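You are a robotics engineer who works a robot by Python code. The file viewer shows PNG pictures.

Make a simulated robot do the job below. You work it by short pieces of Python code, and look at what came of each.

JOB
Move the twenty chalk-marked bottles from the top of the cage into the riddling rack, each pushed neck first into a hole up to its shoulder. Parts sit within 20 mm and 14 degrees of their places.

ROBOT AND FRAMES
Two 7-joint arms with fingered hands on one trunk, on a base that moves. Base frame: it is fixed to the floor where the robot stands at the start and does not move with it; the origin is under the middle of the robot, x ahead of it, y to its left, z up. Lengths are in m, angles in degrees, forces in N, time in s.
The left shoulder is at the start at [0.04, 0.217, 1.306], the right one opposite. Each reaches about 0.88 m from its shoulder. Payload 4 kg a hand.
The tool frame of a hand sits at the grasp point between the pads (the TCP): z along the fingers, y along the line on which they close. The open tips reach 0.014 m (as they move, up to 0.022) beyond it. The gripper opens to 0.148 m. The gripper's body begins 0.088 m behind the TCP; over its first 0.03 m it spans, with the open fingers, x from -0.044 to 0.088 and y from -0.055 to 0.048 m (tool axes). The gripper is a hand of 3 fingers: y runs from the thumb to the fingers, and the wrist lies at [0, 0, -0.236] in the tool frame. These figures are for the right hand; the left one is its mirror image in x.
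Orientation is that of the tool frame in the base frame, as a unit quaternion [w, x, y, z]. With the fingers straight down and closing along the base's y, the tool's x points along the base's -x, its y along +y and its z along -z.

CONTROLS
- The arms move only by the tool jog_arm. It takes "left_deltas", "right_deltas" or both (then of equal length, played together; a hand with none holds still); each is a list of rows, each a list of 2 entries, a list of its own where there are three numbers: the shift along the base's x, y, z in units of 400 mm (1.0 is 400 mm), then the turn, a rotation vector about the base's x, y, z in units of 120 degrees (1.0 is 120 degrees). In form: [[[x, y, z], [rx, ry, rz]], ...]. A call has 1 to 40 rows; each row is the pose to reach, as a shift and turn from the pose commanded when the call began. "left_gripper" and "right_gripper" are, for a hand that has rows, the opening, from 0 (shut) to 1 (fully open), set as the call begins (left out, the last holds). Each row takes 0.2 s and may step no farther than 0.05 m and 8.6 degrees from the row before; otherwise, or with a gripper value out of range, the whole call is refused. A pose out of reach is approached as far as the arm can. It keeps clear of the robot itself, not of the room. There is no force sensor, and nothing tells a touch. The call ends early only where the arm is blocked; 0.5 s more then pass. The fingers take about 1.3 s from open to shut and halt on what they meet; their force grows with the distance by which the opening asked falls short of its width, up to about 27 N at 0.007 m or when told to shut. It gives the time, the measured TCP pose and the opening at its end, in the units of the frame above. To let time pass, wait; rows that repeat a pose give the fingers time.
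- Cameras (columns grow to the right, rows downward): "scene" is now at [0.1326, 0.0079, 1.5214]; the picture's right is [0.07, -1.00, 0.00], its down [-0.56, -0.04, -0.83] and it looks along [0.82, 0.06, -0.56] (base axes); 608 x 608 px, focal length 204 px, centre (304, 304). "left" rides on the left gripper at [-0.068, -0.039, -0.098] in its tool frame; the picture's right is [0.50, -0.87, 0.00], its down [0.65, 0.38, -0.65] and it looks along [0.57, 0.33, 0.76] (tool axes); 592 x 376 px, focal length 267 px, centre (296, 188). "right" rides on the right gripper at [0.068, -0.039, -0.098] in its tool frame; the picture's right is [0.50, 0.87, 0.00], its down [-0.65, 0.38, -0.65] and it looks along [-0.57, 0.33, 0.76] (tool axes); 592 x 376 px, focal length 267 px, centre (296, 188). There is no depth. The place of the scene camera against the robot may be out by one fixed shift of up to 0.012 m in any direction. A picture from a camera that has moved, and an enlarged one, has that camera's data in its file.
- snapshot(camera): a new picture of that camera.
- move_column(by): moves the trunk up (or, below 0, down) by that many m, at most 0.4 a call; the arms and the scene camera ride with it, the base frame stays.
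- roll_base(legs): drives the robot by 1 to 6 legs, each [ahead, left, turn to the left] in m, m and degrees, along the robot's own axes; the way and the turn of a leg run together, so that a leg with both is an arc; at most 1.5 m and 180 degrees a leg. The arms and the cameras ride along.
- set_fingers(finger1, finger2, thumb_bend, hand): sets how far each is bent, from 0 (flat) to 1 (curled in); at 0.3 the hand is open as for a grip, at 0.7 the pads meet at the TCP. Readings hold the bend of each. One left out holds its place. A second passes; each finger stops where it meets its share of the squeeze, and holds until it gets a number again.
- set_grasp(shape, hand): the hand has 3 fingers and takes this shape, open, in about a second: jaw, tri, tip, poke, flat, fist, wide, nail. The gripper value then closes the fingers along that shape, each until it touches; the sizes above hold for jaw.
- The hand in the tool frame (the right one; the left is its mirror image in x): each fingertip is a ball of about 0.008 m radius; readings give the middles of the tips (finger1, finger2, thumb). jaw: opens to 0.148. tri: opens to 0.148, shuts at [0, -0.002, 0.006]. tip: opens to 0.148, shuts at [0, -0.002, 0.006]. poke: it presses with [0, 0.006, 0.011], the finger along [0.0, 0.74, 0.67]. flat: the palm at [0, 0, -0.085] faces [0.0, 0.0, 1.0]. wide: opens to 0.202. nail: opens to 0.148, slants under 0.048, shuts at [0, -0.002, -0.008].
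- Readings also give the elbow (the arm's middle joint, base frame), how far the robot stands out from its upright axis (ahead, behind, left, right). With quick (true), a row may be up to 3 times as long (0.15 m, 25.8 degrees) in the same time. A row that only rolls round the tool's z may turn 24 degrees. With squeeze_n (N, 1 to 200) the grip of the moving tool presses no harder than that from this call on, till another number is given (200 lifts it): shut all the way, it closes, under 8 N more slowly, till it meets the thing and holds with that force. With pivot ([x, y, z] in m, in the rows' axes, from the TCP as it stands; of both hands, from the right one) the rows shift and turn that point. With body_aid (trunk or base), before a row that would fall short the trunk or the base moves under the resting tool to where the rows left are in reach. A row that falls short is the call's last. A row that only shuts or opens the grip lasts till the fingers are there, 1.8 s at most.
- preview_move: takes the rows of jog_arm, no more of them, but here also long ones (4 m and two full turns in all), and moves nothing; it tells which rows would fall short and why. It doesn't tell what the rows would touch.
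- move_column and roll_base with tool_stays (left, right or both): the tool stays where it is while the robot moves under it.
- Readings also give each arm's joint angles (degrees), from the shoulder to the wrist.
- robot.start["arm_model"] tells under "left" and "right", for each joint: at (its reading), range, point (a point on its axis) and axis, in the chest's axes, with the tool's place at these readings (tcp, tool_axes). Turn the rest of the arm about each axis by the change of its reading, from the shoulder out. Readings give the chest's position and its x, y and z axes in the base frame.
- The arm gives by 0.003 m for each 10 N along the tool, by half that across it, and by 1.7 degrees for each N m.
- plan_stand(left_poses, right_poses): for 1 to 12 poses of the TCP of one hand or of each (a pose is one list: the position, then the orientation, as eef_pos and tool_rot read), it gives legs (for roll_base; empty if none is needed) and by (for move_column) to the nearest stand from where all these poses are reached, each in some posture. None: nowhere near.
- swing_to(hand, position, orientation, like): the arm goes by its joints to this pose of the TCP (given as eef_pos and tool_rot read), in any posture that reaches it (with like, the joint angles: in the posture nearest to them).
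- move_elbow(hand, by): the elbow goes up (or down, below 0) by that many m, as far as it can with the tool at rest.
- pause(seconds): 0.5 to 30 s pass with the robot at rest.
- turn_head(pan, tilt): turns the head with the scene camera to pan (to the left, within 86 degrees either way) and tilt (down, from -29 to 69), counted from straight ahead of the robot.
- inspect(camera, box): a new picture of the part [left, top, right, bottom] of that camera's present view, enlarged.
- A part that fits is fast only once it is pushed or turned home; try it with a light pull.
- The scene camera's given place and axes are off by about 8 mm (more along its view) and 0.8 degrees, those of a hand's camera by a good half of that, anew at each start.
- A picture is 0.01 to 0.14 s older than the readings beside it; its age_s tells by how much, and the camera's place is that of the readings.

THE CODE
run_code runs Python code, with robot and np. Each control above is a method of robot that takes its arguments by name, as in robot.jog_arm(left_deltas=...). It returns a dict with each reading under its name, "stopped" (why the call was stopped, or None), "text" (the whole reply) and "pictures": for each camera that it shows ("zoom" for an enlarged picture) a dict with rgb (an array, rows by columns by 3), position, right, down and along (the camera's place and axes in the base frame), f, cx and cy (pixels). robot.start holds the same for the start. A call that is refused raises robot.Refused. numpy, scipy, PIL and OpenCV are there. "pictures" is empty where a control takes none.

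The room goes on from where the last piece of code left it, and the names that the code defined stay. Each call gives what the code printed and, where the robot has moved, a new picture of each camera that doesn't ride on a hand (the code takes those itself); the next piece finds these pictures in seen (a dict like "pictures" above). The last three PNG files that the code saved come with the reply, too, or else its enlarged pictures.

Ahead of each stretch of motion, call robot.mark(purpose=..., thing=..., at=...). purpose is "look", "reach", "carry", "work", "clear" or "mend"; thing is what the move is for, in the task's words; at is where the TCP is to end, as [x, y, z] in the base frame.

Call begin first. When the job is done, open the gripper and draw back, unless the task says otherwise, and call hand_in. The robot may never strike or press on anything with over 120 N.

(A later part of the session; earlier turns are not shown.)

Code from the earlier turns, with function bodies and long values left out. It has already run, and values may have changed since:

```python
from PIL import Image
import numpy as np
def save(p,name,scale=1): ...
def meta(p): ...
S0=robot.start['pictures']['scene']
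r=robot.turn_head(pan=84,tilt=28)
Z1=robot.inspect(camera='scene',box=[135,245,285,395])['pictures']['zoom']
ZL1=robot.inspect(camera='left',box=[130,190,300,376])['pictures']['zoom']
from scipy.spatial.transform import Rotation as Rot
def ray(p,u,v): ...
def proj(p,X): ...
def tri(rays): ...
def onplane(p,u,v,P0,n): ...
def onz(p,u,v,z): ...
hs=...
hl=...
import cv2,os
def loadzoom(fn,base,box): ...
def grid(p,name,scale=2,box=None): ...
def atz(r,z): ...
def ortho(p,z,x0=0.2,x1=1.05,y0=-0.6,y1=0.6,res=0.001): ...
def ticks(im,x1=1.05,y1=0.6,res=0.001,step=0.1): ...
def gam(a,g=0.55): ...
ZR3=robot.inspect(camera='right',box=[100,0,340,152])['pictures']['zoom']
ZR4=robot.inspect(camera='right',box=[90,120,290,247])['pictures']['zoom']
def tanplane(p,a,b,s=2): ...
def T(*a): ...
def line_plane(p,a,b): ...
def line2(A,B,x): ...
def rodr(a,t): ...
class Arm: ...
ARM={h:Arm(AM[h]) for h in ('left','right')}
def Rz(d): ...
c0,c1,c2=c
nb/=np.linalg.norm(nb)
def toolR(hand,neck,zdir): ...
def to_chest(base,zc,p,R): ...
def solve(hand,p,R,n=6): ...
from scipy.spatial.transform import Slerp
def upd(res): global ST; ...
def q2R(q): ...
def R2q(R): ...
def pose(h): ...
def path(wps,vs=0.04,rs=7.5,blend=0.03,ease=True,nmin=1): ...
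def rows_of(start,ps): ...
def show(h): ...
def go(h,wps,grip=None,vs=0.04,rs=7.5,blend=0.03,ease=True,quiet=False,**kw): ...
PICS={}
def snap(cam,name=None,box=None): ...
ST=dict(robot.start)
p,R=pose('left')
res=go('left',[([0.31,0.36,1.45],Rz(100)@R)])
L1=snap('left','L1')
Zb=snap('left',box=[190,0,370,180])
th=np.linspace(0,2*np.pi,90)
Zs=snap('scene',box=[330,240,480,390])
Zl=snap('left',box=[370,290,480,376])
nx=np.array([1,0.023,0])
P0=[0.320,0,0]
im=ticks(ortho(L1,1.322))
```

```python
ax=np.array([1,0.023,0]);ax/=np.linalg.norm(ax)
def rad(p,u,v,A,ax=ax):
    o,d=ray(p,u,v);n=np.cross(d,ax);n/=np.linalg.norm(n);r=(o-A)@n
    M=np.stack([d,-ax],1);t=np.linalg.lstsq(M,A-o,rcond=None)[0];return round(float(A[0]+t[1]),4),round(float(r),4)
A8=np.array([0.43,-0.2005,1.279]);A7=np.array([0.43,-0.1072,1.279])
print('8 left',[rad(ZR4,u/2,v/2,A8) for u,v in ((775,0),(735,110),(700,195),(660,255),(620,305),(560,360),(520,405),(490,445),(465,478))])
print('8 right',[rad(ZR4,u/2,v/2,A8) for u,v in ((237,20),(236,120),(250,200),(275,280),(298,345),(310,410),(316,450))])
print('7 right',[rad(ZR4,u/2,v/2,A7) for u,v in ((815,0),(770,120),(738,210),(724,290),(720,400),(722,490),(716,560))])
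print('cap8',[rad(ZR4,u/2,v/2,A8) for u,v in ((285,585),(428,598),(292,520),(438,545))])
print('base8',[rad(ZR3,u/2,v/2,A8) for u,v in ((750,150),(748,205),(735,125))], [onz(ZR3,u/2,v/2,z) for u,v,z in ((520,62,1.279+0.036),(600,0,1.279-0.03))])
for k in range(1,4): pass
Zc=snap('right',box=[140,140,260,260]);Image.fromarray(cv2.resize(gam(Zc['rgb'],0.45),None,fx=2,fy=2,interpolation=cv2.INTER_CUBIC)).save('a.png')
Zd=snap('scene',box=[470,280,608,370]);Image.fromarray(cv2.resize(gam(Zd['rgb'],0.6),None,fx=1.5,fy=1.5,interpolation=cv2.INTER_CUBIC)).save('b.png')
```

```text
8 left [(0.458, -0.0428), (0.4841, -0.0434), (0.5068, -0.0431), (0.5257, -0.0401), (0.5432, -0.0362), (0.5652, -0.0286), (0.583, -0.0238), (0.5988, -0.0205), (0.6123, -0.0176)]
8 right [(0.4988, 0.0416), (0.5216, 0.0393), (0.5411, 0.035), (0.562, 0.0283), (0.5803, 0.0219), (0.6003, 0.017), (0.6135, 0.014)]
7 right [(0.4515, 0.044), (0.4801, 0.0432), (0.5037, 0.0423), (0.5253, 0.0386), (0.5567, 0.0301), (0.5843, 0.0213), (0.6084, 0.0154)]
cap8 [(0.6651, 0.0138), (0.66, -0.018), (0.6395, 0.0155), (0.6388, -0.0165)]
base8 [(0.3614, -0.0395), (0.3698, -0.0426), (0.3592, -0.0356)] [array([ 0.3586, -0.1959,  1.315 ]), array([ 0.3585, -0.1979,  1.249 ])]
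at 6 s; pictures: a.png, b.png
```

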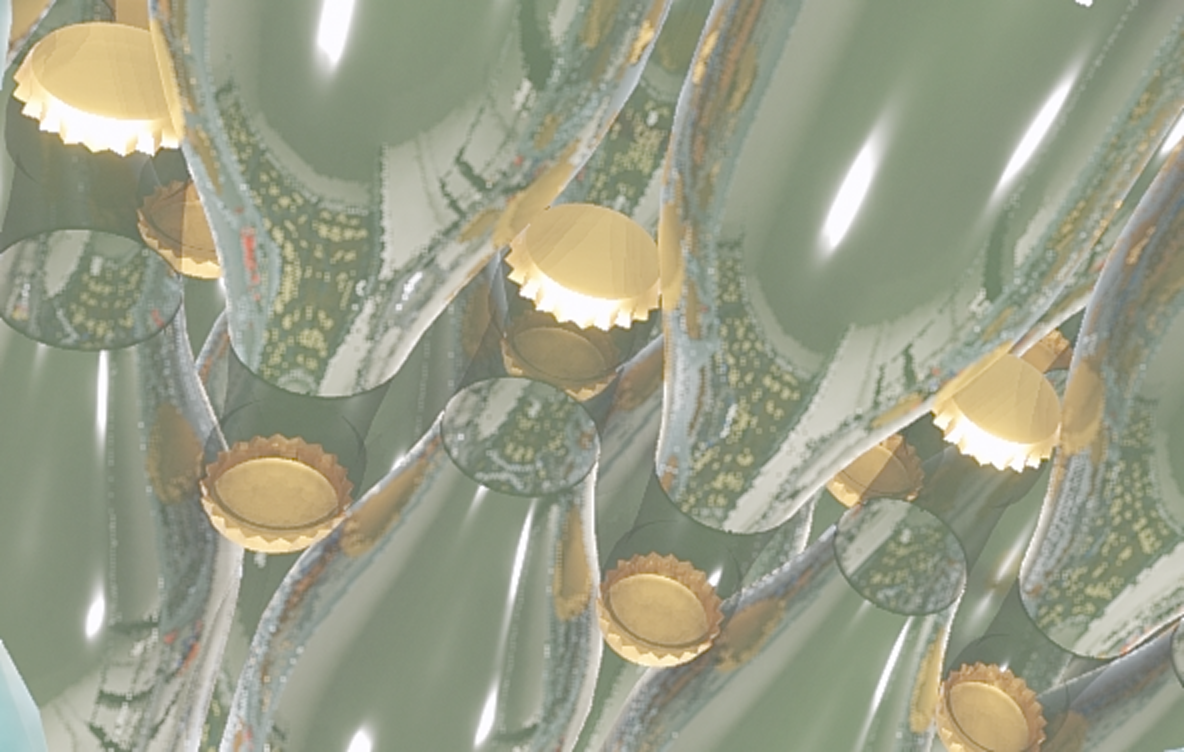

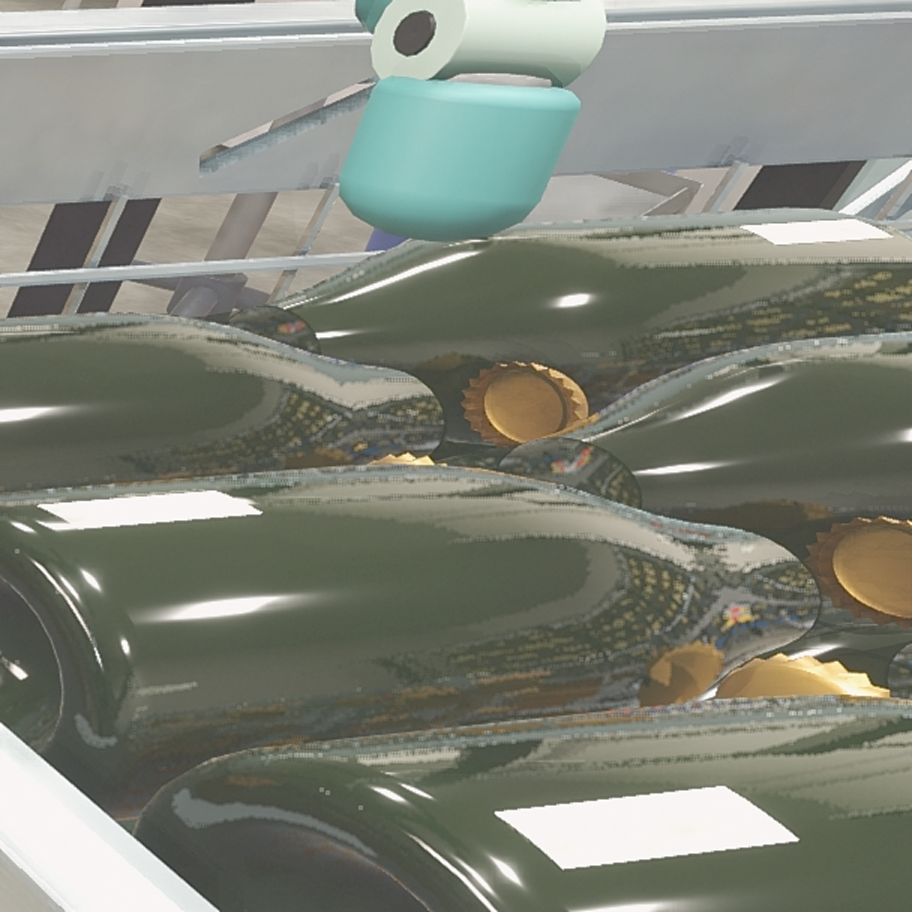

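```python
def chest(st=None):
    st=st or ST
    return np.array(st['chest position'],float),np.array(st['chest axes'],float).T
def w2c(p,R,C): return C[1].T@(np.array(p)-C[0]),C[1].T@R
def c2w(p,C): return C[0]+np.asarray(p)@C[1].T
def swivel(h,q):
    p,R,P,A=ARM[h].fk(q);s,e,w=P[1],P[3],P[5];u=(w-s)/np.linalg.norm(w-s);v=e-s-u*((e-s)@u)
    upv=np.array([0,0,1.])-u*u[2];upv/=np.linalg.norm(upv);side=np.cross(u,upv)*(1 if h=='right' else -1)
    return np.degrees(np.arctan2(v@side,v@upv))   # 0 = elbow up, 90 = outward, 180 = down
C=chest();a=ARM['left']
st0=(np.array(robot.start['left_eef_pos']),q2R(robot.start['left_tool_rot']))
ps=path([st0,(np.array([0.31,0.36,1.45]),Rz(100)@st0[1])])
q=a.q0.copy()
for p,R in ps:
    q,e=a.ik(*w2c(p,R,C),q);print(np.degrees(q).round(1),round(e,4),round(swivel('left',q),1))
qa=np.radians(ST['left_joint angles']);print(ST['left_joint angles'],swivel('left',qa))
print(c2w(a.fk(qa)[0],C),ST['left_eef_pos'],c2w(a.fk(qa)[2][3],C),ST['left_elbow'])
print(c2w(a.fk(a.q0)[0],chest(robot.start)),robot.start['left_eef_pos'])
print(c2w(ARM['right'].fk(ARM['right'].q0)[0],chest(robot.start)),robot.start['right_eef_pos'],swivel('right',ARM['right'].q0))
p,R=pose('right')
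pv=robot.preview_move(right_deltas=rows_of((p,R),[(np.array([0.45,-0.3,1.35]),R)]));print(pv['text'])
print(robot.plan_stand(right_poses=[[0.76,0.3,1.29,0,0,1,0]])['text'])
```

```text
[ 144.1   35.8 -104.7   86.7 -103.   142.6  -89.3] 0.0001 78.1
[ 144.9   37.4 -105.    87.8 -103.8  143.9  -83.4] 0.0 79.4
[ 145.8   38.9 -105.3   88.8 -104.8  145.2  -77.7] 0.0 80.7
[ 146.8   40.4 -105.8   89.6 -105.8  146.7  -72.3] 0.0 82.0
[ 147.9   41.9 -106.3   90.4 -107.   148.3  -66.9] 0.0 83.3
[ 149.    43.4 -107.    91.2 -108.2  150.   -61.8] 0.0 84.6
[ 150.3   44.8 -107.8   91.8 -109.6  151.8  -57. ] 0.0 85.9
[ 151.6   46.1 -108.8   92.3 -111.1  153.6  -52.3] 0.0 87.1
[ 153.1   47.4 -109.9   92.8 -112.8  155.6  -47.9] 0.0 88.4
[ 154.7   48.7 -111.3   93.1 -114.5  157.7  -43.7] 0.0 89.5
[ 156.5   49.8 -112.9   93.4 -116.4  159.9  -39.7] 0.0 90.6
[ 158.5   50.9 -114.8   93.5 -118.4  162.1  -36. ] 0.0 91.6
[ 160.8   51.8 -117.3   93.6 -120.2  164.   -32.4] 0.0002 92.3
[ 164.    52.3 -121.1   93.6 -119.9  164.   -27.5] 0.0002 92.1
[ 165.6   52.6 -123.1   93.6 -119.8  164.   -25.1] 0.0001 92.1
[167.2, 52.7, -123.3, 94.6, -120.0, 165.2, -25.4] 92.77137580082282
[0.3011 0.3581 1.4535] [0.3074, 0.3583, 1.4516] [0.1076 0.4927 1.5373] [0.1095, 0.4932, 1.5338]
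[0.3958 0.2094 1.4367] [0.4014, 0.2122, 1.4343]
[ 0.3617 -0.1134  1.4549] [0.3668, -0.1129, 1.4514] 75.45746072154814
every row is in reach
right fingertips at the last pose, as now bent (base frame): [[0.378, -0.259, 1.346], [0.52, -0.259, 1.346], [0.449, -0.382, 1.346]]
legs: [[0.075, 0.225, 0.0], [0.0, 0.0, 90.0]]
by: 0.0
at 6 s; pictures: scene
```

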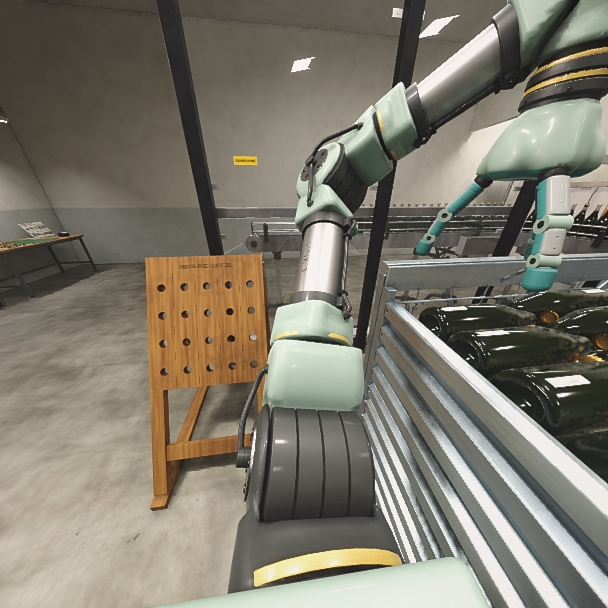

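```python
Z=np.array([0,0,1.])
def unit(v): v=np.array(v,float);return v/np.linalg.norm(v)
RB=0.0432;DG=0.095
BOT={}
for k in range(1,11):
    y=0.4585-0.094*(k-1);BOT['N%d'%k]=dict(base=np.array([0.3585-0.023*(y+0.2),y-0.0016,1.279]),ax=ax.copy())
    y2=y+0.047+0.0095;BOT['F%d'%k]=dict(base=np.array([0.855-0.023*(y2+0.145),y2,1.279]),ax=-ax.copy())
def grasp_pose(b,lean=20,r=0.075,d=DG,deep=0.0):
    a=b['ax'];f=np.cross(Z,a);f/=np.linalg.norm(f);l=np.radians(lean)
    zt=-(np.cos(l)*Z+np.sin(l)*f);R=toolR('right',a,zt)
    th=b['base']+a*d-0.047*f+(0.0203-deep)*Z
    return th-R@np.array([0,-r,0.0087]),R
RACK=dict(c0=c0.copy(),c1=c1.copy(),c2=c2.copy(),n=nb.copy())
def hole(i,j): return RACK['c0']+i*RACK['c1']+j*RACK['c2']
AXT=np.array([0,-0.018,0.010])
def ins_pose(i,j,psi,out=0.0):
    n=RACK['n'];up=-unit(RACK['c1']);rt=unit(RACK['c2'])
    R=toolR('right',-n,-up*np.cos(np.radians(psi))+rt*np.sin(np.radians(psi)))
    return hole(i,j)+n*(0.227-DG+out)-R@AXT,R
def chest_at(base,zc=1.305): return np.array([base[0],base[1],zc])+Rz(base[2])@np.array([0.01,0,-0.003]),Rz(base[2])
def ikc(a,pos,R,q,it=12):
    q=q.copy()
    for k in range(it):
        p,Rc,P,A=a.fk(q);e=np.r_[pos-p,0.3*Rot.from_matrix(R@Rc.T).as_rotvec()]
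        if np.linalg.norm(e)<2e-4:break
        J=np.vstack([np.cross(A,p-P).T,0.3*A.T]);free=np.ones(7,bool)
        for _ in range(3):
            Jf=J*free;dq=Jf.T@np.linalg.solve(Jf@Jf.T+1e-5*np.eye(6),e)
            bad=((q+dq>a.lim[:,1])&(q>a.lim[:,1]-1e-6))|((q+dq<a.lim[:,0])&(q<a.lim[:,0]+1e-6))
            if not bad.any():break
            free&=~bad
        m=np.abs(dq).max()
        if m>0.3:dq*=0.3/m
        q=np.clip(q+dq,a.lim[:,0],a.lim[:,1])
    return q,np.linalg.norm(e)
def simp(q,C,wps,h='right'):
    a=ARM[h];p,R,_,_=a.fk(q);st=(c2w(p,C),C[1]@R)
    ps=path([st]+list(wps),0.04,7.5);Q=[];E=[]
    for p,R in ps:
        q,e=ikc(a,*w2c(p,R,C),q);Q.append(q);E.append(e)
    Q=np.array(Q);return Q,max(E)
def rep(nm,Q,e,C):
    a=ARM['right'];m=np.array([a.margin(q) for q in Q]);m[:,3]=np.degrees(np.minimum(Q[:,3]-np.radians(25),a.lim[3,1]-Q[:,3]))
    el=np.array([c2w(a.fk(q)[2][3],C) for q in Q])
    print('%-10s n%2d e%.4f m%4.0f(J%d) dq%3.0f'%(nm,len(Q),e,m.min(),m.min(0).argmin()+1,np.degrees(np.abs(np.diff(Q,axis=0)).max()) if len(Q)>1 else 0),np.degrees(Q[-1]).round(),'sw%4.0f'%swivel('right',Q[-1]),'el',el[-1].round(2),'elzmin %.2f'%el[:,2].min())
q=np.radians(ST['right_joint angles'])
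def cycle(q,name,Sc,Sr,ij,psi,lean=20):
    C=chest_at(Sc);g,R=grasp_pose(BOT[name],lean)
    Q,e=simp(q,C,[(g+Z*0.11,R),(g,R)]);rep(name,Q,e,C);q=Q[-1]
    Q,e=simp(q,C,[(g+Z*0.06,R),(g+Z*0.14-ax*0.06,R)]);rep(' lift',Q,e,C);q=Q[-1]
    C=chest_at(Sr);p,R=ins_pose(*ij,psi,0.11)
    Q,e=simp(q,C,[(p,R)]);rep(' pre%d%d'%ij,Q,e,C);q=Q[-1]
    p,R=ins_pose(*ij,psi,0)
    Q,e=simp(q,C,[(p,R)]);rep(' ins',Q,e,C);q=Q[-1]
    Q,e=simp(q,C,[(p-R[:,2]*0.08,R),(p-R[:,2]*0.15+RACK['n']*0.05,R)]);rep(' out',Q,e,C);q=Q[-1]
    return q
q=cycle(q,'N1',(-0.10,0.26,70),(-0.40,0.44,130),(3,4),20)
q=cycle(q,'N2',(-0.12,0.26,65),(-0.40,0.44,135),(3,3),20)
q=cycle(q,'N3',(-0.15,0.26,60),(-0.40,0.44,140),(3,2),10)
q=cycle(q,'N4',(-0.17,0.22,55),(-0.42,0.44,150),(3,1),0)
q=cycle(q,'N5',(-0.17,0.15,50),(-0.42,0.44,165),(3,0),0)
```

```text
N1         n13 e0.0000 m   3(J6) dq  9 [ 138.   54. -128.   89. -127.  154.  121.] sw  77 el [0.44 0.29 1.47] elzmin 1.47
 lift      n 5 e0.0003 m   0(J3) dq  7 [ 158.   34. -147.   77. -116.  164.  102.] sw  56 el [0.35 0.29 1.58] elzmin 1.48
 pre34     n19 e0.0001 m   1(J6) dq  8 [  61.   63. -128.  100. -112.   63.  146.] sw  40 el [-0.12  0.94  1.19] elzmin 1.19
 ins       n 4 e0.0000 m  19(J3) dq 11 [  56.   53. -124.   69.  -94.   66.  118.] sw  38 el [-0.17  0.94  1.16] elzmin 1.16
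 out       n 6 e0.0000 m  18(J3) dq  6 [  82.   63. -129.   93. -103.   85.  124.] sw  53 el [-0.14  0.96  1.26] elzmin 1.17
N2         n17 e0.0011 m   0(J3) dq  9 [ 146.   60. -132.   97. -133.  159.  113.] sw  81 el [0.43 0.2  1.46] elzmin 1.27
 lift      n 5 e0.0096 m   0(J3) dq  6 [ 165.   41. -147.   88. -119.  164.  102.] sw  64 el [0.34 0.2  1.57] elzmin 1.47
 pre33     n18 e0.0000 m   1(J6) dq  8 [  58.   55. -118.   99. -112.   69.  154.] sw  55 el [-0.21  0.96  1.17] elzmin 1.17
 ins       n 4 e0.0000 m  22(J7) dq 11 [  55.   47. -116.   68.  -97.   72.  126.] sw  50 el [-0.25  0.95  1.14] elzmin 1.14
 out       n 6 e0.0000 m  28(J3) dq  6 [  77.   56. -119.   90. -102.   88.  132.] sw  61 el [-0.23  0.98  1.24] elzmin 1.15
N3         n17 e0.0235 m   0(J3) dq  8 [ 156.   64. -142.   99. -140.  162.   99.] sw  83 el [0.38 0.11 1.45] elzmin 1.25
 lift      n 5 e0.0363 m   0(J1) dq  5 [ 170.   48. -147.   95. -125.  164.   98.] sw  72 el [0.32 0.12 1.55] elzmin 1.47
 pre32     n18 e0.0001 m   0(J6) dq 10 [  56.   52. -109.   97. -107.   63.  160.] sw  64 el [-0.27  0.97  1.16] elzmin 1.16
 ins       n 4 e0.0000 m  17(J7) dq 11 [  53.   46. -107.   66.  -92.   68.  129.] sw  60 el [-0.3   0.96  1.13] elzmin 1.13
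 out       n 6 e0.0000 m  35(J7) dq  6 [  73.   57. -110.   89.  -97.   83.  137.] sw  67 el [-0.27  0.99  1.23] elzmin 1.14
N4         n17 e0.0200 m   0(J3) dq  9 [ 155.   65. -141.   96. -144.  162.   91.] sw  83 el [0.35 0.03 1.45] elzmin 1.24
 lift      n 5 e0.0415 m   0(J3) dq  5 [ 170.   49. -147.   93. -129.  164.   90.] sw  74 el [0.29 0.04 1.55] elzmin 1.47
 pre31     n18 e0.0001 m   0(J7) dq 12 [  45.   57.  -94.   97. -106.   55.  166.] sw  70 el [-0.34  0.98  1.14] elzmin 1.14
 ins       n 4 e0.0000 m  11(J7) dq 11 [ 44.  52. -92.  68. -88.  61. 133.] sw  67 el [-0.37  0.97  1.12] elzmin 1.12
 out       n 6 e0.0000 m  29(J7) dq  6 [ 60.  68. -92.  93. -95.  74. 143.] sw  72 el [-0.31  1.    1.22] elzmin 1.13
N5         n17 e0.0001 m   0(J6) dq 12 [ 148.   62. -134.   94. -142.  159.   90.] sw  82 el [ 0.34 -0.06  1.45] elzmin 1.23
 lift      n 5 e0.0238 m   0(J3) dq  6 [ 167.   46. -147.   90. -130.  164.   83.] sw  70 el [ 0.27 -0.05  1.56] elzmin 1.47
 pre30     n18 e0.0001 m   0(J7) dq 17 [  35.   59.  -77.   90. -105.   58.  168.] sw  77 el [-0.46  0.98  1.13] elzmin 1.13
 ins       n 4 e0.0000 m   9(J7) dq 11 [ 35.  53. -75.  60. -90.  64. 135.] sw  73 el [-0.48  0.96  1.11] elzmin 1.11
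 out       n 6 e0.0000 m  26(J7) dq  7 [ 46.  71. -75.  87. -94.  75. 146.] sw  76 el [-0.43  1.01  1.21] elzmin 1.12
at 6 s; pictures: none, as the robot has not moved
```

```python
def manifold(p,R,C,qseed,h='right'):
    a=ARM[h];lim=a.lim.copy();a.lim=np.radians(np.array([[-400,400]]*7,float));a.lim[3]=np.radians([12,175]);a.lim[5]=np.radians([5,178])
    try:
        pc,Rc=w2c(p,R,C);q,e=a.ik(pc,Rc,qseed,it=80)
        if e>1e-3: return []
        out=[q]
        for sg in (1,-1):
            qq=q.copy();nprev=None
            for k in range(28):
                pp,_,P,A=a.fk(qq);J=np.vstack([np.cross(A,pp-P).T,0.3*A.T]);nv=np.linalg.svd(J)[2][-1]
                if nprev is None: nv=nv*sg*np.sign(nv[2])
                elif nv@nprev<0: nv=-nv
                nprev=nv;qq,e=ikc(a,pc,Rc,qq+0.12*nv,it=5)
                if e>1e-3:break
                out.append(qq)
    finally: a.lim=lim
    return out
def best_on(p,R,C,qseed):
    a=ARM['right'];M=manifold(p,R,C,qseed)
    if not M: return None
    m=np.array([a.margin(q)[[0,1,2,4,5,6]].min() for q in M]);sw=np.array([swivel('right',q) for q in M]);ok=m>2
    if not ok.any(): return (m.max(),None,None,M[m.argmax()])
    return m.max(),sw[ok].min(),sw[ok].max(),M[m.argmax()]
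qs=np.radians([130,45,-125,80,-110,140,110])
def fmt(b): return 'unreach' if b is None else ('m%3.0f sw[%s] '%(b[0],'--' if b[1] is None else '%3.0f,%3.0f'%(b[1],b[2]))+str(np.degrees(b[3]).round().astype(int)))
for name,stands in (('N1',[(-0.10,0.26,70),(-0.10,0.26,90),(-0.05,0.26,90),(-0.15,0.28,90),(-0.1,0.26,105)]),('N5',[(-0.17,0.15,50),(-0.2,0.25,50),(-0.2,0.25,70),(-0.2,0.1,70),(-0.1,0.25,40)]),('N9',[(-0.1,0.0,20),(-0.15,-0.1,40),(-0.1,0.1,20)])):
    g,R=grasp_pose(BOT[name]);
    for S in stands:
        C=chest_at(S,1.335);print(name,S,fmt(best_on(g,R,C,qs)),'|',fmt(best_on(g+Z*0.08,R,C,qs)))
qs2=np.radians([120,45,-125,60,-110,140,-70])
for name,stands in (('F10',[(0,-0.1,30),(0,-0.1,45),(0,-0.1,60)]),('F6',[(0,0.1,45),(0,0.1,60),(0,0.0,70),(0,0.2,55)]),('F1',[(0,0.26,70),(0,0.26,90)])):
    g,R=grasp_pose(BOT[name]);
    for S in stands:
        C=chest_at(S,1.335);print(name,S,fmt(best_on(g,R,C,qs2)),'|',fmt(best_on(g+Z*0.06,R,C,qs2)))
```

```text
N1 (-0.1, 0.26, 70) m 17 sw[ 64, 85] [ 135   56 -127   92 -123  147  129] | m  8 sw[ 66, 72] [ 148   47 -139   82 -120  153  115]
N1 (-0.1, 0.26, 90) m-39 sw[--] [ 201   72 -186  105 -154  178  105] | m-33 sw[--] [ 192   60 -180   95 -145  178   96]
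N1 (-0.05, 0.26, 90) m-29 sw[--] [ 195   75 -176  113 -148  178  117] | m-25 sw[--] [ 191   61 -172  103 -139  178  108]
N1 (-0.15, 0.28, 90) m-51 sw[--] [ 209   70 -198   98 -159  178   92] | m-42 sw[--] [ 197   59 -189   88 -151  178   84]
N1 (-0.1, 0.26, 105) m-81 sw[--] [ 237   54 -228  108 -137  161  114] | m-68 sw[--] [ 223   48 -215   99 -147  178   90]
N5 (-0.17, 0.15, 50) m 11 sw[ 77, 86] [ 146   64 -136   97 -135  150  100] | m  3 sw[ 75, 77] [ 156   55 -144   88 -135  157   86]
N5 (-0.2, 0.25, 50) m -5 sw[--] [ 166   74 -152   95 -163  169   68] | m-10 sw[--] [ 171   62 -157   86 -157  171   59]
N5 (-0.2, 0.25, 70) m-81 sw[--] [ 235   56 -228  101 -145  152   78] | m-66 sw[--] [ 224   53 -213   92 -165  178   47]
N5 (-0.2, 0.1, 70) m-42 sw[--] [ 202   72 -189   97 -166  178   73] | m-34 sw[--] [ 192   61 -181   88 -159  178   65]
N5 (-0.1, 0.25, 40) m 12 sw[ 79, 88] [ 150   67 -134  112 -135  152  101] | m  5 sw[ 78, 79] [ 162   58 -142  103 -133  159   88]
N9 (-0.1, 0.0, 20) m 23 sw[ 64, 88] [ 134   56 -121   99 -133  141   88] | m 17 sw[ 63, 81] [ 146   49 -130   89 -129  145   77]
N9 (-0.15, -0.1, 40) m 11 sw[ 81, 87] [ 149   67 -136  100 -142  152   88] | m  3 sw[ 79, 79] [ 159   58 -144   90 -141  159   74]
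N9 (-0.1, 0.1, 20) m 17 sw[ 77, 92] [ 143   67 -130   96 -144  145   71] | m 11 sw[ 78, 85] [ 153   59 -136   87 -143  152   58]
F10 (0, -0.1, 30) unreach | unreach
F10 (0, -0.1, 45) m 23 sw[ 80,122] [ 132   69 -120   20 -129  141 -148] | unreach
F10 (0, -0.1, 60) m 24 sw[ -6,120] [  16  110  -39   24  -90  131 -148] | unreach
F6 (0, 0.1, 45) m 40 sw[ 80,130] [ 124   70 -107   55 -115  123 -101] | m 32 sw[ 79,125] [ 132   63 -113   44 -117  132 -110]
F6 (0, 0.1, 60) m 43 sw[ 96,129] [  30  104  -18   63 -108  121 -101] | m -1 sw[--] [ 171   82 -130   54 -163  165 -133]
F6 (0, 0.0, 70) m 41 sw[ 65,130] [  53  106  -35   69 -114  122  -91] | m-39 sw[--] [ 209   84 -163   61 -180  178 -136]
F6 (0, 0.2, 55) m -5 sw[--] [ 173   88 -131   52 -169  163 -144] | m -0 sw[--] [ 170   77 -136   40 -160  163 -148]
F1 (0, 0.26, 70) m 44 sw[ 86,131] [ 125   75 -103   63 -120  118  -72] | m 36 sw[ 86,130] [ 134   69 -108   53 -124  127  -80]
F1 (0, 0.26, 90) m 38 sw[ 54,132] [  68  109  -45   69 -122  122  -77] | m 35 sw[ 45,130] [  44  112  -25   61 -117  126  -82]
at 6 s; pictures: none, as the robot has not moved
```

```python
def lifted(b,lean,dz,back=0.0,l2=5):
    g,R=grasp_pose(b,lean);g2,R2=grasp_pose(b,l2)
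    c=g+R@AXT
    return c+Z*dz-ax*back-R2@AXT,R2
q0=np.radians(ST['right_joint angles'])
for S in [(-0.10,0.26,45),(-0.10,0.26,55),(-0.10,0.26,62),(-0.05,0.26,50),(-0.03,0.26,40),(-0.03,0.26,60),(-0.15,0.28,62)]:
    C=chest_at(S,1.335);b=BOT['N1'];g,R=grasp_pose(b)
    print(S)
    Q,e=simp(q0,C,[lifted(b,20,0.09,l2=14)]);rep('hover',Q,e,C)
    Q,e=simp(Q[-1],C,[(g,R)]);rep('grasp',Q,e,C)
    Q,e=simp(Q[-1],C,[lifted(b,20,0.04,l2=17),lifted(b,20,0.08,0.08)]);rep('lift',Q,e,C)
```

```text
(-0.1, 0.26, 45)
hover      n 8 e0.0000 m  17(J6) dq  7 [ 128.   17. -119.   55. -115.  147.  105.] sw  60 el [0.35 0.28 1.54] elzmin 1.54
grasp      n 4 e0.0000 m  18(J6) dq  5 [ 118.   20. -115.   64. -117.  141.  117.] sw  65 el [0.38 0.29 1.49] elzmin 1.49
lift       n 5 e0.0000 m  22(J6) dq  8 [ 125.   27.  -97.   82. -113.  139.  137.] sw  80 el [0.38 0.24 1.52] elzmin 1.50
(-0.1, 0.26, 55)
hover      n 9 e0.0000 m  16(J6) dq  5 [ 133.   32. -121.   69. -118.  148.  112.] sw  68 el [0.39 0.27 1.54] elzmin 1.54
grasp      n 4 e0.0000 m  17(J6) dq  4 [ 122.   35. -116.   77. -120.  143.  124.] sw  71 el [0.41 0.29 1.49] elzmin 1.49
lift       n 5 e0.0000 m  20(J6) dq  7 [ 128.   40.  -98.   92. -115.  143.  141.] sw  85 el [0.41 0.24 1.51] elzmin 1.50
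(-0.1, 0.26, 62)
hover      n10 e0.0000 m  13(J6) dq  4 [ 138.   42. -124.   77. -121.  151.  115.] sw  72 el [0.41 0.27 1.54] elzmin 1.54
grasp      n 4 e0.0000 m  14(J6) dq  4 [ 126.   46. -118.   85. -122.  145.  127.] sw  74 el [0.43 0.29 1.48] elzmin 1.48
lift       n 5 e0.0000 m  17(J6) dq  7 [ 132.   49. -101.   97. -117.  146.  143.] sw  89 el [0.43 0.25 1.5 ] elzmin 1.49
(-0.05, 0.26, 50)
hover      n 8 e0.0000 m  17(J6) dq  4 [ 131.   26. -113.   73. -114.  147.  121.] sw  68 el [0.42 0.27 1.55] elzmin 1.55
grasp      n 4 e0.0000 m  18(J6) dq  4 [ 120.   28. -110.   81. -116.  142.  132.] sw  71 el [0.45 0.29 1.49] elzmin 1.49
lift       n 5 e0.0000 m  21(J6) dq  8 [ 124.   32.  -91.   94. -112.  141.  150.] sw  84 el [0.45 0.25 1.52] elzmin 1.50
(-0.03, 0.26, 40)
hover      n 7 e0.0000 m  19(J6) dq  6 [ 128.   13. -110.   64. -112.  145.  118.] sw  63 el [0.4  0.27 1.55] elzmin 1.55
grasp      n 4 e0.0000 m  20(J6) dq  4 [ 118.   14. -108.   72. -114.  140.  129.] sw  67 el [0.43 0.29 1.49] elzmin 1.49
lift       n 5 e0.0000 m  23(J6) dq  8 [ 122.   19.  -88.   87. -110.  138.  148.] sw  80 el [0.43 0.24 1.52] elzmin 1.50
(-0.03, 0.26, 60)
hover      n10 e0.0002 m  13(J6) dq  4 [ 135.   40. -113.   87. -116.  151.  130.] sw  76 el [0.47 0.27 1.54] elzmin 1.54
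grasp      n 4 e0.0000 m  14(J6) dq  4 [ 122.   42. -109.   94. -117.  145.  141.] sw  78 el [0.5  0.29 1.48] elzmin 1.48
lift       n 5 e0.0000 m  13(J7) dq  8 [ 126.   43.  -90.  104. -111.  144.  159.] sw  90 el [0.49 0.28 1.5 ] elzmin 1.49
(-0.15, 0.28, 62)
hover      n10 e0.0000 m  13(J6) dq  5 [ 140.   43. -131.   70. -123.  151.  104.] sw  70 el [0.36 0.28 1.54] elzmin 1.54
grasp      n 4 e0.0000 m  14(J6) dq  4 [ 128.   48. -124.   79. -124.  145.  117.] sw  73 el [0.39 0.29 1.48] elzmin 1.48
lift       n 5 e0.0000 m  16(J6) dq  7 [ 137.   53. -109.   93. -120.  147.  131.] sw  88 el [0.39 0.24 1.5 ] elzmin 1.49
at 6 s; pictures: none, as the robot has not moved
```

```python
def base(): return np.array(ST['robot x, y, heading'],float)
def leg(a,b):
    th=np.radians((b[2]-a[2]+180)%360-180);D=(Rz(a[2]).T@np.array([b[0]-a[0],b[1]-a[1],0]))[:2]
    if abs(th)<1e-6: v=D
    else: v=np.linalg.solve(np.array([[np.sin(th),-(1-np.cos(th))],[1-np.cos(th),np.sin(th)]])/th,D)
    return [float(v[0]),float(v[1]),float(np.degrees(th))]
def drive(*stands,**kw):
    cur=base();legs=[]
    for s in stands: legs.append(leg(cur,s));cur=np.array(s,float)
    t0=ST['clock'];res=upd(robot.roll_base(legs=legs,**kw));print('drive',np.round(legs,3).tolist(),'->',base(),'err',(base()-cur).round(4),'dt',round(ST['clock']-t0,1));return res
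g,Rg=grasp_pose(BOT['N1'])
robot.mark(purpose='reach',thing='chalk-marked bottle 1 (near row, left end)',at=g.round(3).tolist())
upd(robot.turn_head(pan=-42,tilt=36))
upd(robot.move_column(by=0.03))
res=drive((-0.10,0.25,50))
print(res['text'])
R1=snap('right','R1');S2=snap('scene','S2');L2=snap('left','L2');grid(R1,'a.png',2);grid(L2,'b.png',2)
```

```text
drive [[0.015, 0.279, 50.1]] -> [-0.1041  0.2493 50.1   ] err [-0.0041 -0.0007  0.1   ] dt 2.9
clock: 12.8
left_eef_pos: [-0.1797, 0.7132, 1.481]
left_tool_rot: [-0.001, 0.966, -0.258, -0.001]
left_gripper_width: 0.1478
left_shape: jaw
left_bend: [0.3, 0.3, 0.3]
left_fingertips: [[-0.0712, 0.0406, 0.006], [0.071, 0.04, 0.0064], [-0.0005, -0.082, 0.0051]]
left_joint angles: [167.5, 52.5, -124.0, 94.6, -118.5, 164.0, -24.5]
left_elbow: [-0.4083, 0.65, 1.5649]
right_eef_pos: [0.2207, 0.4585, 1.4822]
right_tool_rot: [-0.002, -0.425, 0.905, 0.001]
right_gripper_width: 0.1478
right_shape: jaw
right_bend: [0.3, 0.3, 0.3]
right_fingertips: [[0.0708, 0.0418, 0.0061], [-0.0707, 0.0413, 0.0055], [-0.0005, -0.0813, 0.0065]]
right_joint angles: [140.8, 25.0, -91.2, 86.9, -99.6, 143.3, 103.9]
right_elbow: [0.3283, 0.2309, 1.6014]
trunk travel left (down, up): [-0.505, 0.0]
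robot x, y, heading: [-0.1041, 0.2493, 50.1]
stands out: [0.449, 0.276, 0.568, 0.412]
chest position: [-0.0984, 0.2532, 1.3334]
chest axes: [[0.6384, 0.7697, -0.0028], [-0.7697, 0.6384, 0.0014], [0.0029, 0.0013, 1.0]]
head pan, tilt: [-42.1, 36.0]
at 13 s; pictures: scene, a.png, b.png
```

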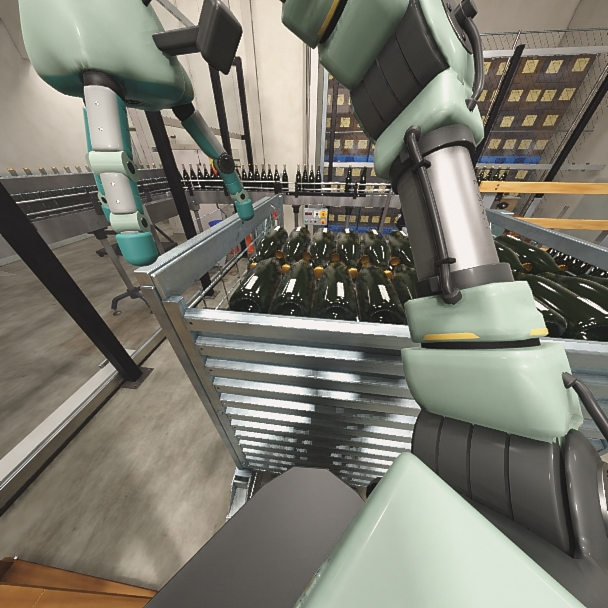

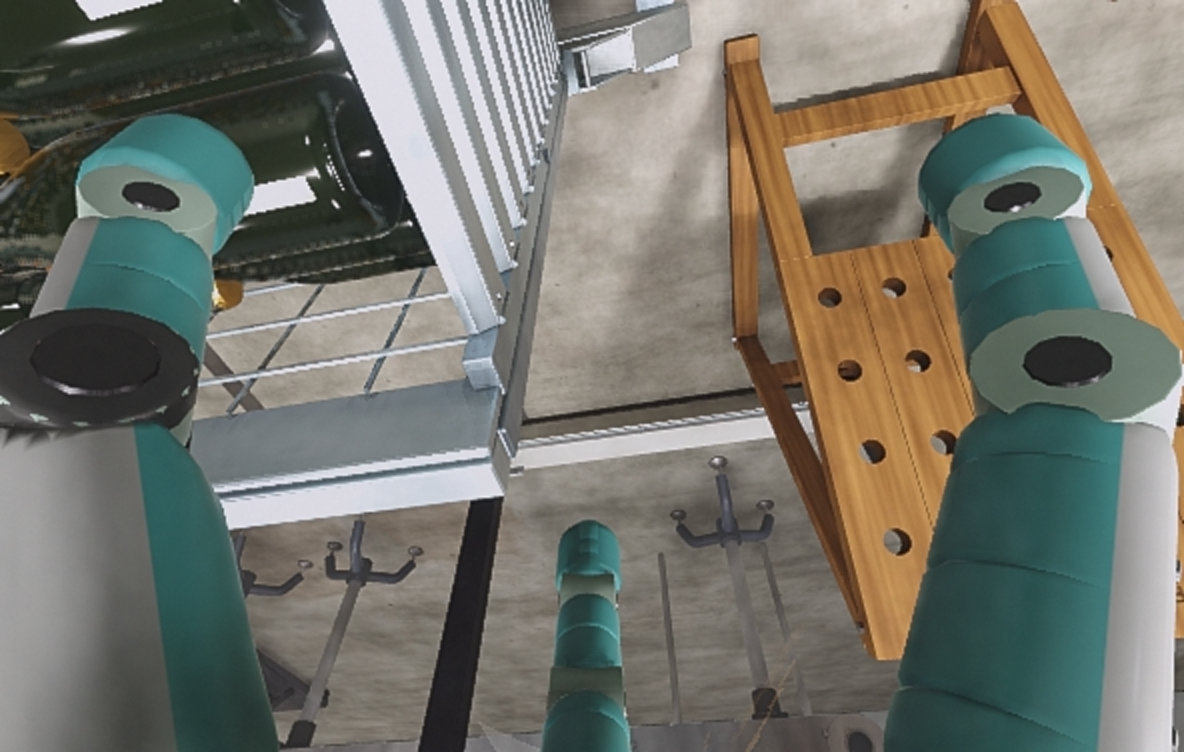

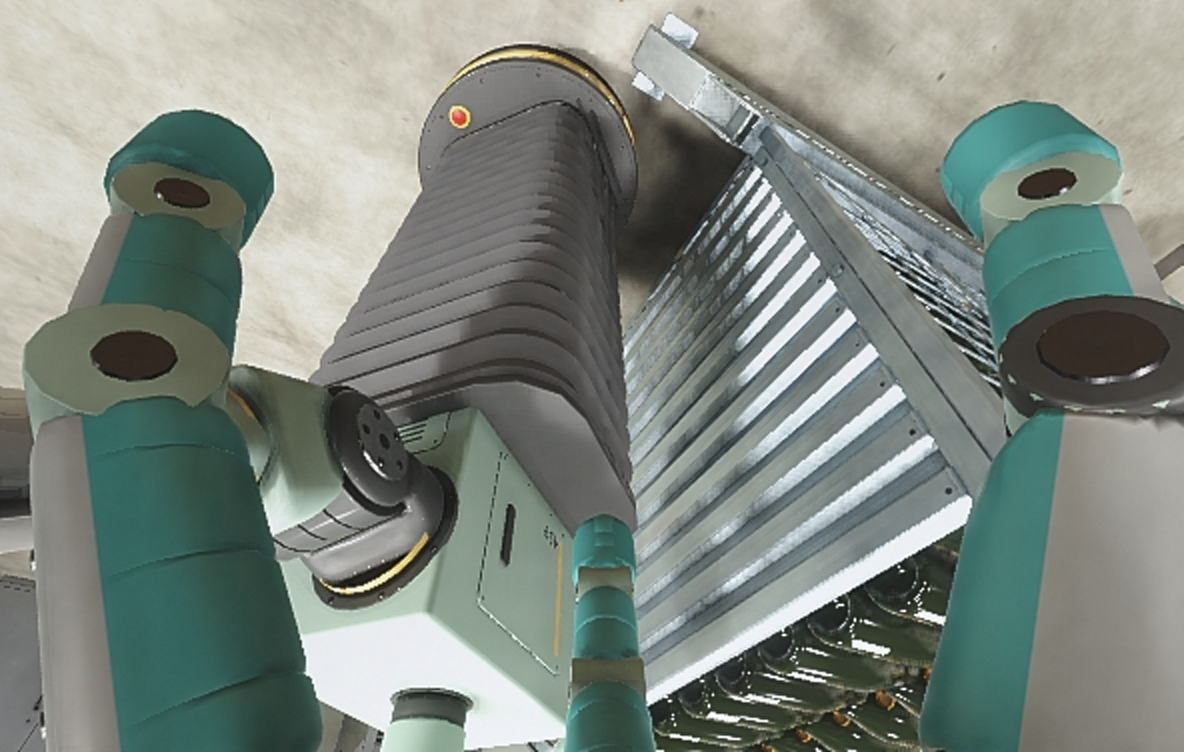

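```python
ZRa=snap('right','ZRa',box=[270,0,530,165]);ZRb=snap('right','ZRb',box=[350,125,560,300])
grid(ZRa,'a.png',2);grid(ZRb,'b.png',2)
print('leg tip L2',[onz(L2,u/2,v/2,z) for u,v,z in ((632,65,0.1),(651,26,0.1),(632,65,0.166),(651,26,0.166),(632,80,0),(670,13,0))])
```

```text
leg tip L2 [array([-0.0016,  0.5938,  0.1   ]), array([-0.0071,  0.6832,  0.1   ]), array([-0.0114,  0.6022,  0.166 ]), array([-0.0166,  0.6876,  0.166 ]), array([0.0321, 0.552 , 0.    ]), array([0.0323, 0.7224, 0.    ])]
at 13 s; pictures: a.png, b.png
```

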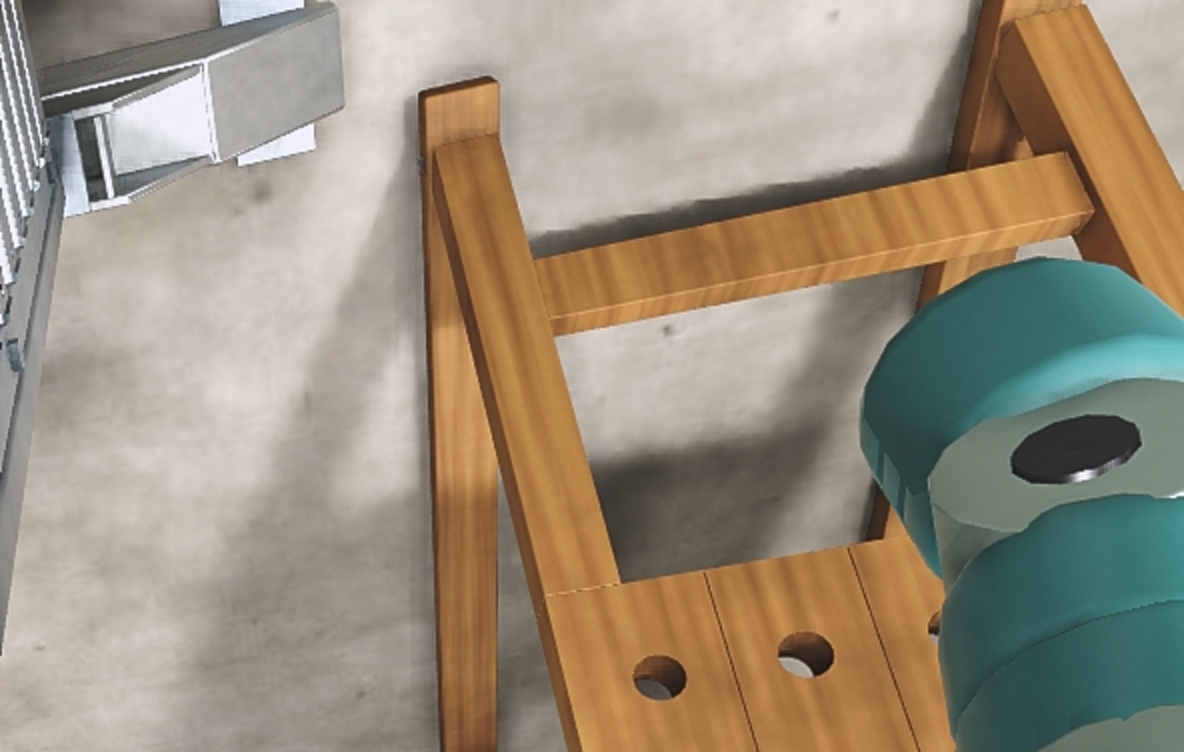

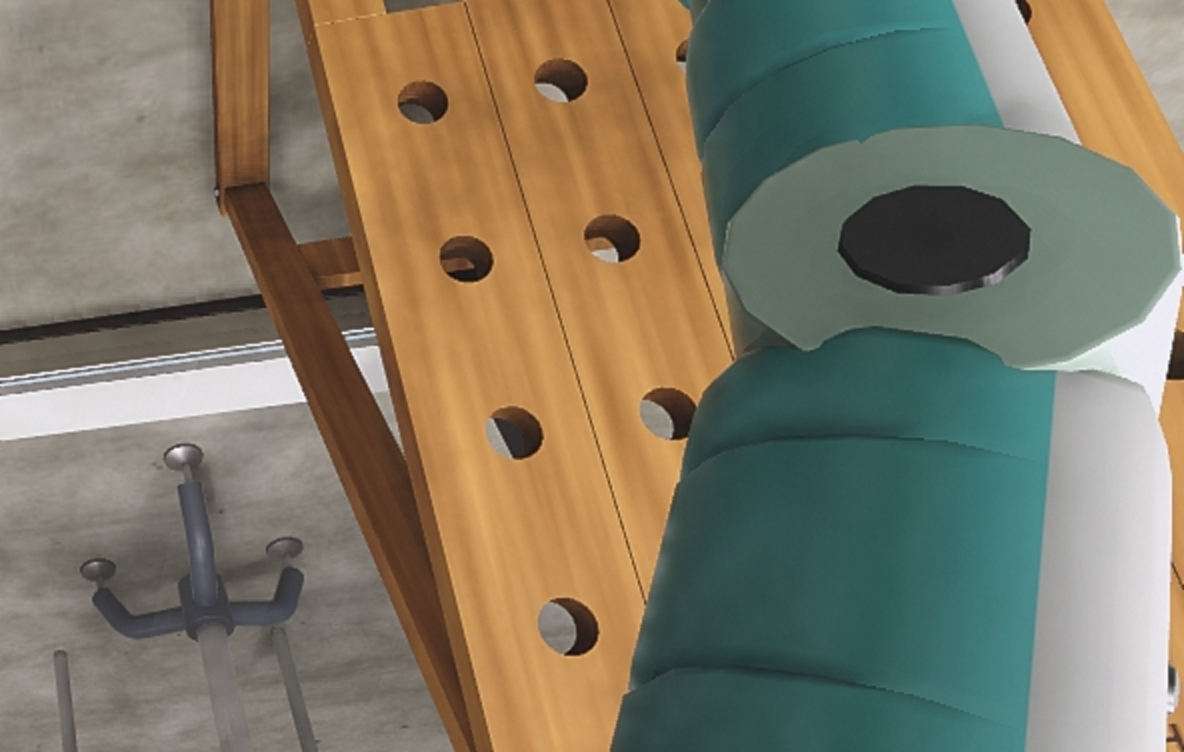

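```python
hr={(3,4):(423,102),(3,3):(561,80),(2,4):(466,259),(2,3):(612,238),(1,4):(514,432),(1,3):(668,413),(0,4):(568,627)}
for (i,j),(u,v) in hr.items():
    print(i,j,T((ZRb,u/2,v/2),(Z1,*hs[i][j])), T((ZRb,u/2,v/2),(ZL1,*hl[i][j])) if hl[i][j] else None)
print('right foot',[onz(ZRa,u/2,v/2,0.03) for u,v in ((424,100),(498,82))],'leg tip',[onz(ZRa,u/2,v/2,0.1) for u,v in ((338,5),(344,105))])
print('brace',[onz(ZRa,u/2,v/2,z) for u,v,z in ((535,258,0.2),(1068,152,0.2),(552,318,0.27),(1093,210,0.27))])
b=BOT['N1'];g,Rg=grasp_pose(b)
robot.mark(purpose='reach',thing='chalk-marked bottle 1 (near row, left end)',at=g.round(3).tolist())
ph,Rh=lifted(b,20,0.085,l2=15)
res=go('right',[(ph+np.array([-0.05,0,0.06]),Rz(8)@Rh),(ph,Rh)],grip=0.905)
print(res['right_fingertips'])
R2=snap('right','R2');Image.fromarray(cv2.resize(gam(R2['rgb'],0.7),None,fx=2,fy=2,interpolation=cv2.INTER_CUBIC)).save('a.png')
```

```text
3 4 (array([-0.1749,  1.0576,  0.6335]), array([0.0046, 0.0046])) (array([-0.1987,  1.0836,  0.5938]), array([0.0066, 0.0066]))
3 3 (array([-0.3017,  1.0551,  0.6334]), array([0.0044, 0.0044])) (array([-0.3391,  1.0921,  0.5784]), array([0.0064, 0.0064]))
2 4 (array([-0.1744,  1.1347,  0.7777]), array([0.0046, 0.0046])) (array([-0.1995,  1.1654,  0.741 ]), array([0.0077, 0.0077]))
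2 3 (array([-0.3011,  1.1322,  0.7782]), array([0.0035, 0.0035])) (array([-0.3384,  1.1733,  0.7302]), array([0.0072, 0.0072]))
1 4 (array([-0.1739,  1.2092,  0.9211]), array([0.0041, 0.0041])) (array([-0.1965,  1.2382,  0.8935]), array([0.0084, 0.0084]))
1 3 (array([-0.2996,  1.208 ,  0.9207]), array([0.0033, 0.0033])) (array([-0.3387,  1.2551,  0.8779]), array([0.0088, 0.0088]))
0 4 (array([-0.1746,  1.287 ,  1.0616]), array([0.0043, 0.0043])) None
right foot [array([-0.0848,  0.6829,  0.03  ]), array([-0.1642,  0.6796,  0.03  ])] leg tip [array([0.0125, 0.5717, 0.1   ]), array([0.011 , 0.6595, 0.1   ])]
brace [array([-0.1666,  0.8147,  0.2   ]), array([-0.6869,  0.8055,  0.2   ]), array([-0.1678,  0.8544,  0.27  ]), array([-0.6822,  0.8417,  0.27  ])]
right t 15.9 p [0.4357 0.487  1.3678] q [0.002, -0.013, 0.991, -0.135] w 0.1337 bend [0.34, 0.34, 0.34] J [130.5, 22.5, -123.7, 60.0, -112.4, 145.1, 108.6] elbow [0.3532, 0.2792, 1.5456] base [-0.1041, 0.2495, 50.1] chest z 1.3342
  rows 9 err mm [-2.   1.8 -0.8] deg [-0.51 -0.04  0.19]
[[0.0651, 0.0362, 0.0065], [-0.0644, 0.0371, 0.0064], [0.001, -0.0747, 0.0063]]
at 16 s; pictures: scene, a.png
```

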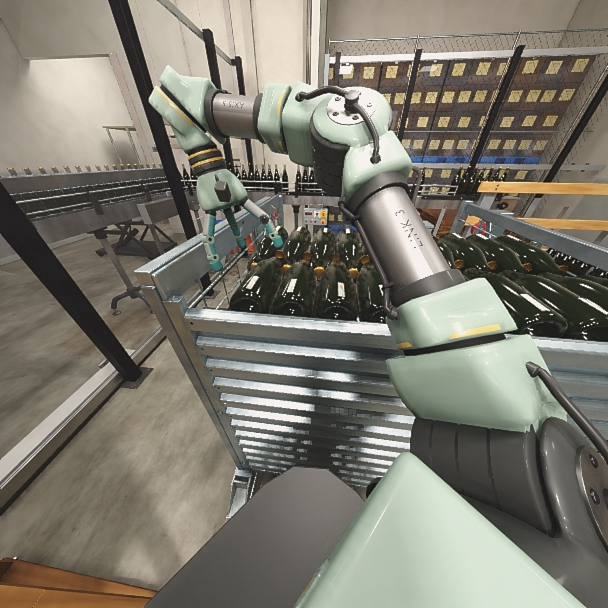

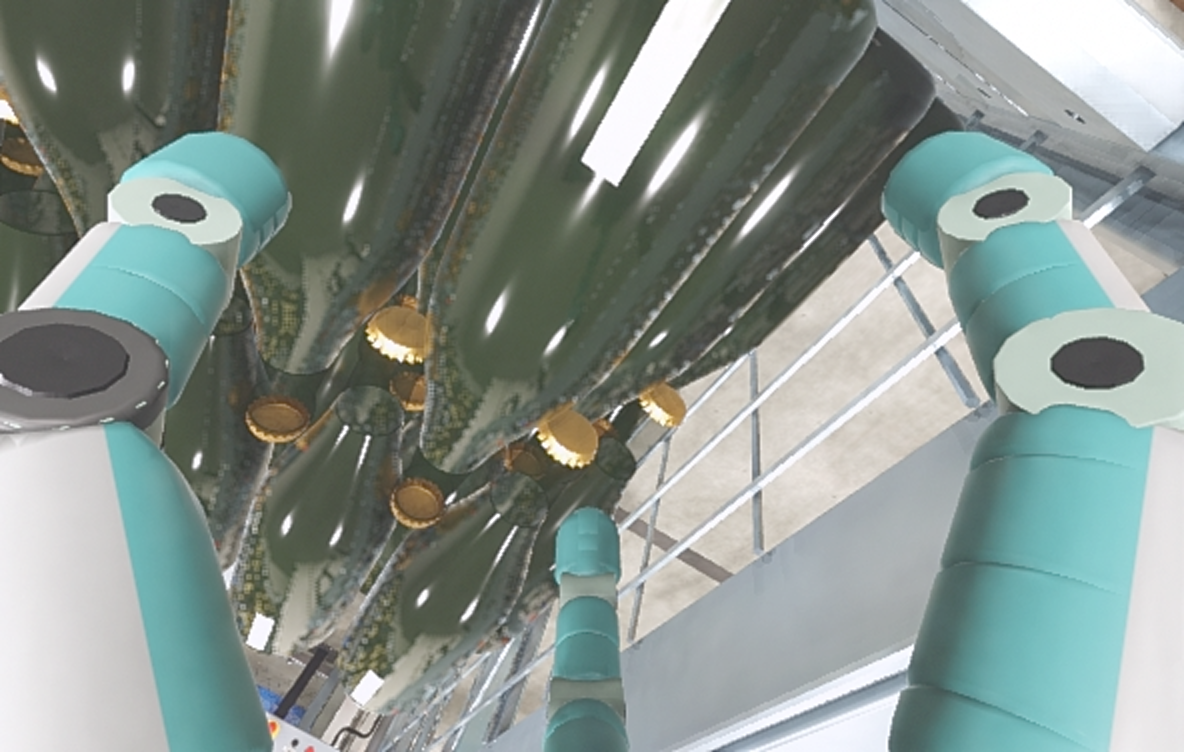

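```python
PROF=np.array([(0.0,0.036),(0.004,0.0405),(0.011,0.0432),(0.05,0.0432),(0.10,0.0432),(0.140,0.0432),(0.150,0.0425),(0.165,0.0397),(0.184,0.0356),(0.205,0.0285),(0.223,0.023),(0.241,0.019),(0.254,0.016),(0.28,0.0155),(0.302,0.016)])
def outline(p,b,prof=PROF):
    o=np.array(p['position']);a=b['ax'];out=[[],[]]
    for s,r in prof:
        cc=b['base']+a*s;v=o-cc;v-=a*(v@a);D=np.linalg.norm(v);v/=D;w=np.cross(a,v);ca=r/D;sa=np.sqrt(max(0,1-ca*ca))
        out[0].append(cc+r*(ca*v+sa*w));out[1].append(cc+r*(ca*v-sa*w))
    return [np.array(x) for x in out]
def circ(cc,a,r,n=24):
    u=unit(np.cross(a,[0.1,0.2,0.97]));w=np.cross(a,u);t=np.linspace(0,2*np.pi,n+1)
    return cc+r*(np.outer(np.cos(t),u)+np.outer(np.sin(t),w))
def poly(im,p,X,col,s=2,dots=False):
    X=np.atleast_2d(X);z=(X-p['position'])@np.array(p['along']);X=X[z>0.02]
    if len(X)==0:return
    uv=np.clip(proj(p,X)*s-0.5,-1e4,1e4)
    if dots:
        for u,v in uv: cv2.circle(im,(int(u*16),int(v*16)),24,col,-1,cv2.LINE_AA,4)
    else: cv2.polylines(im,[(uv*16).astype(np.int32)],False,col,1,cv2.LINE_AA,4)
def canvas(p,s=2,g=0.7): return cv2.resize(gam(p['rgb'],g),None,fx=s,fy=s,interpolation=cv2.INTER_CUBIC)
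def drawbot(im,p,b,col=(255,0,0),s=2):
    for X in outline(p,b): poly(im,p,X,col,s)
    poly(im,p,circ(b['base']+b['ax']*0.302,b['ax'],0.016),col,s);poly(im,p,circ(b['base'],b['ax'],0.036),col,s)
im=canvas(R2)
for k in ('N1','N2','N3','F1','F2'): drawbot(im,R2,BOT[k])
p,R=pose('right')
for t in ST['right_fingertips']:
    cc=p+R@np.array(t);poly(im,R2,circ(cc,unit(cc-R2['position']),0.008),(255,255,0))
Image.fromarray(im).save('a.png')
Z3=snap('scene',box=[190,190,330,330]);im=canvas(Z3,1.5)
for k in ('N1','N2'): drawbot(im,Z3,BOT[k],s=1.5)
for t in ST['right_fingertips']:
    cc=p+R@np.array(t);poly(im,Z3,circ(cc,unit(cc-Z3['position']),0.008),(255,255,0),1.5)
Image.fromarray(im).save('b.png')
```

```text
at 16 s; pictures: a.png, b.png
```

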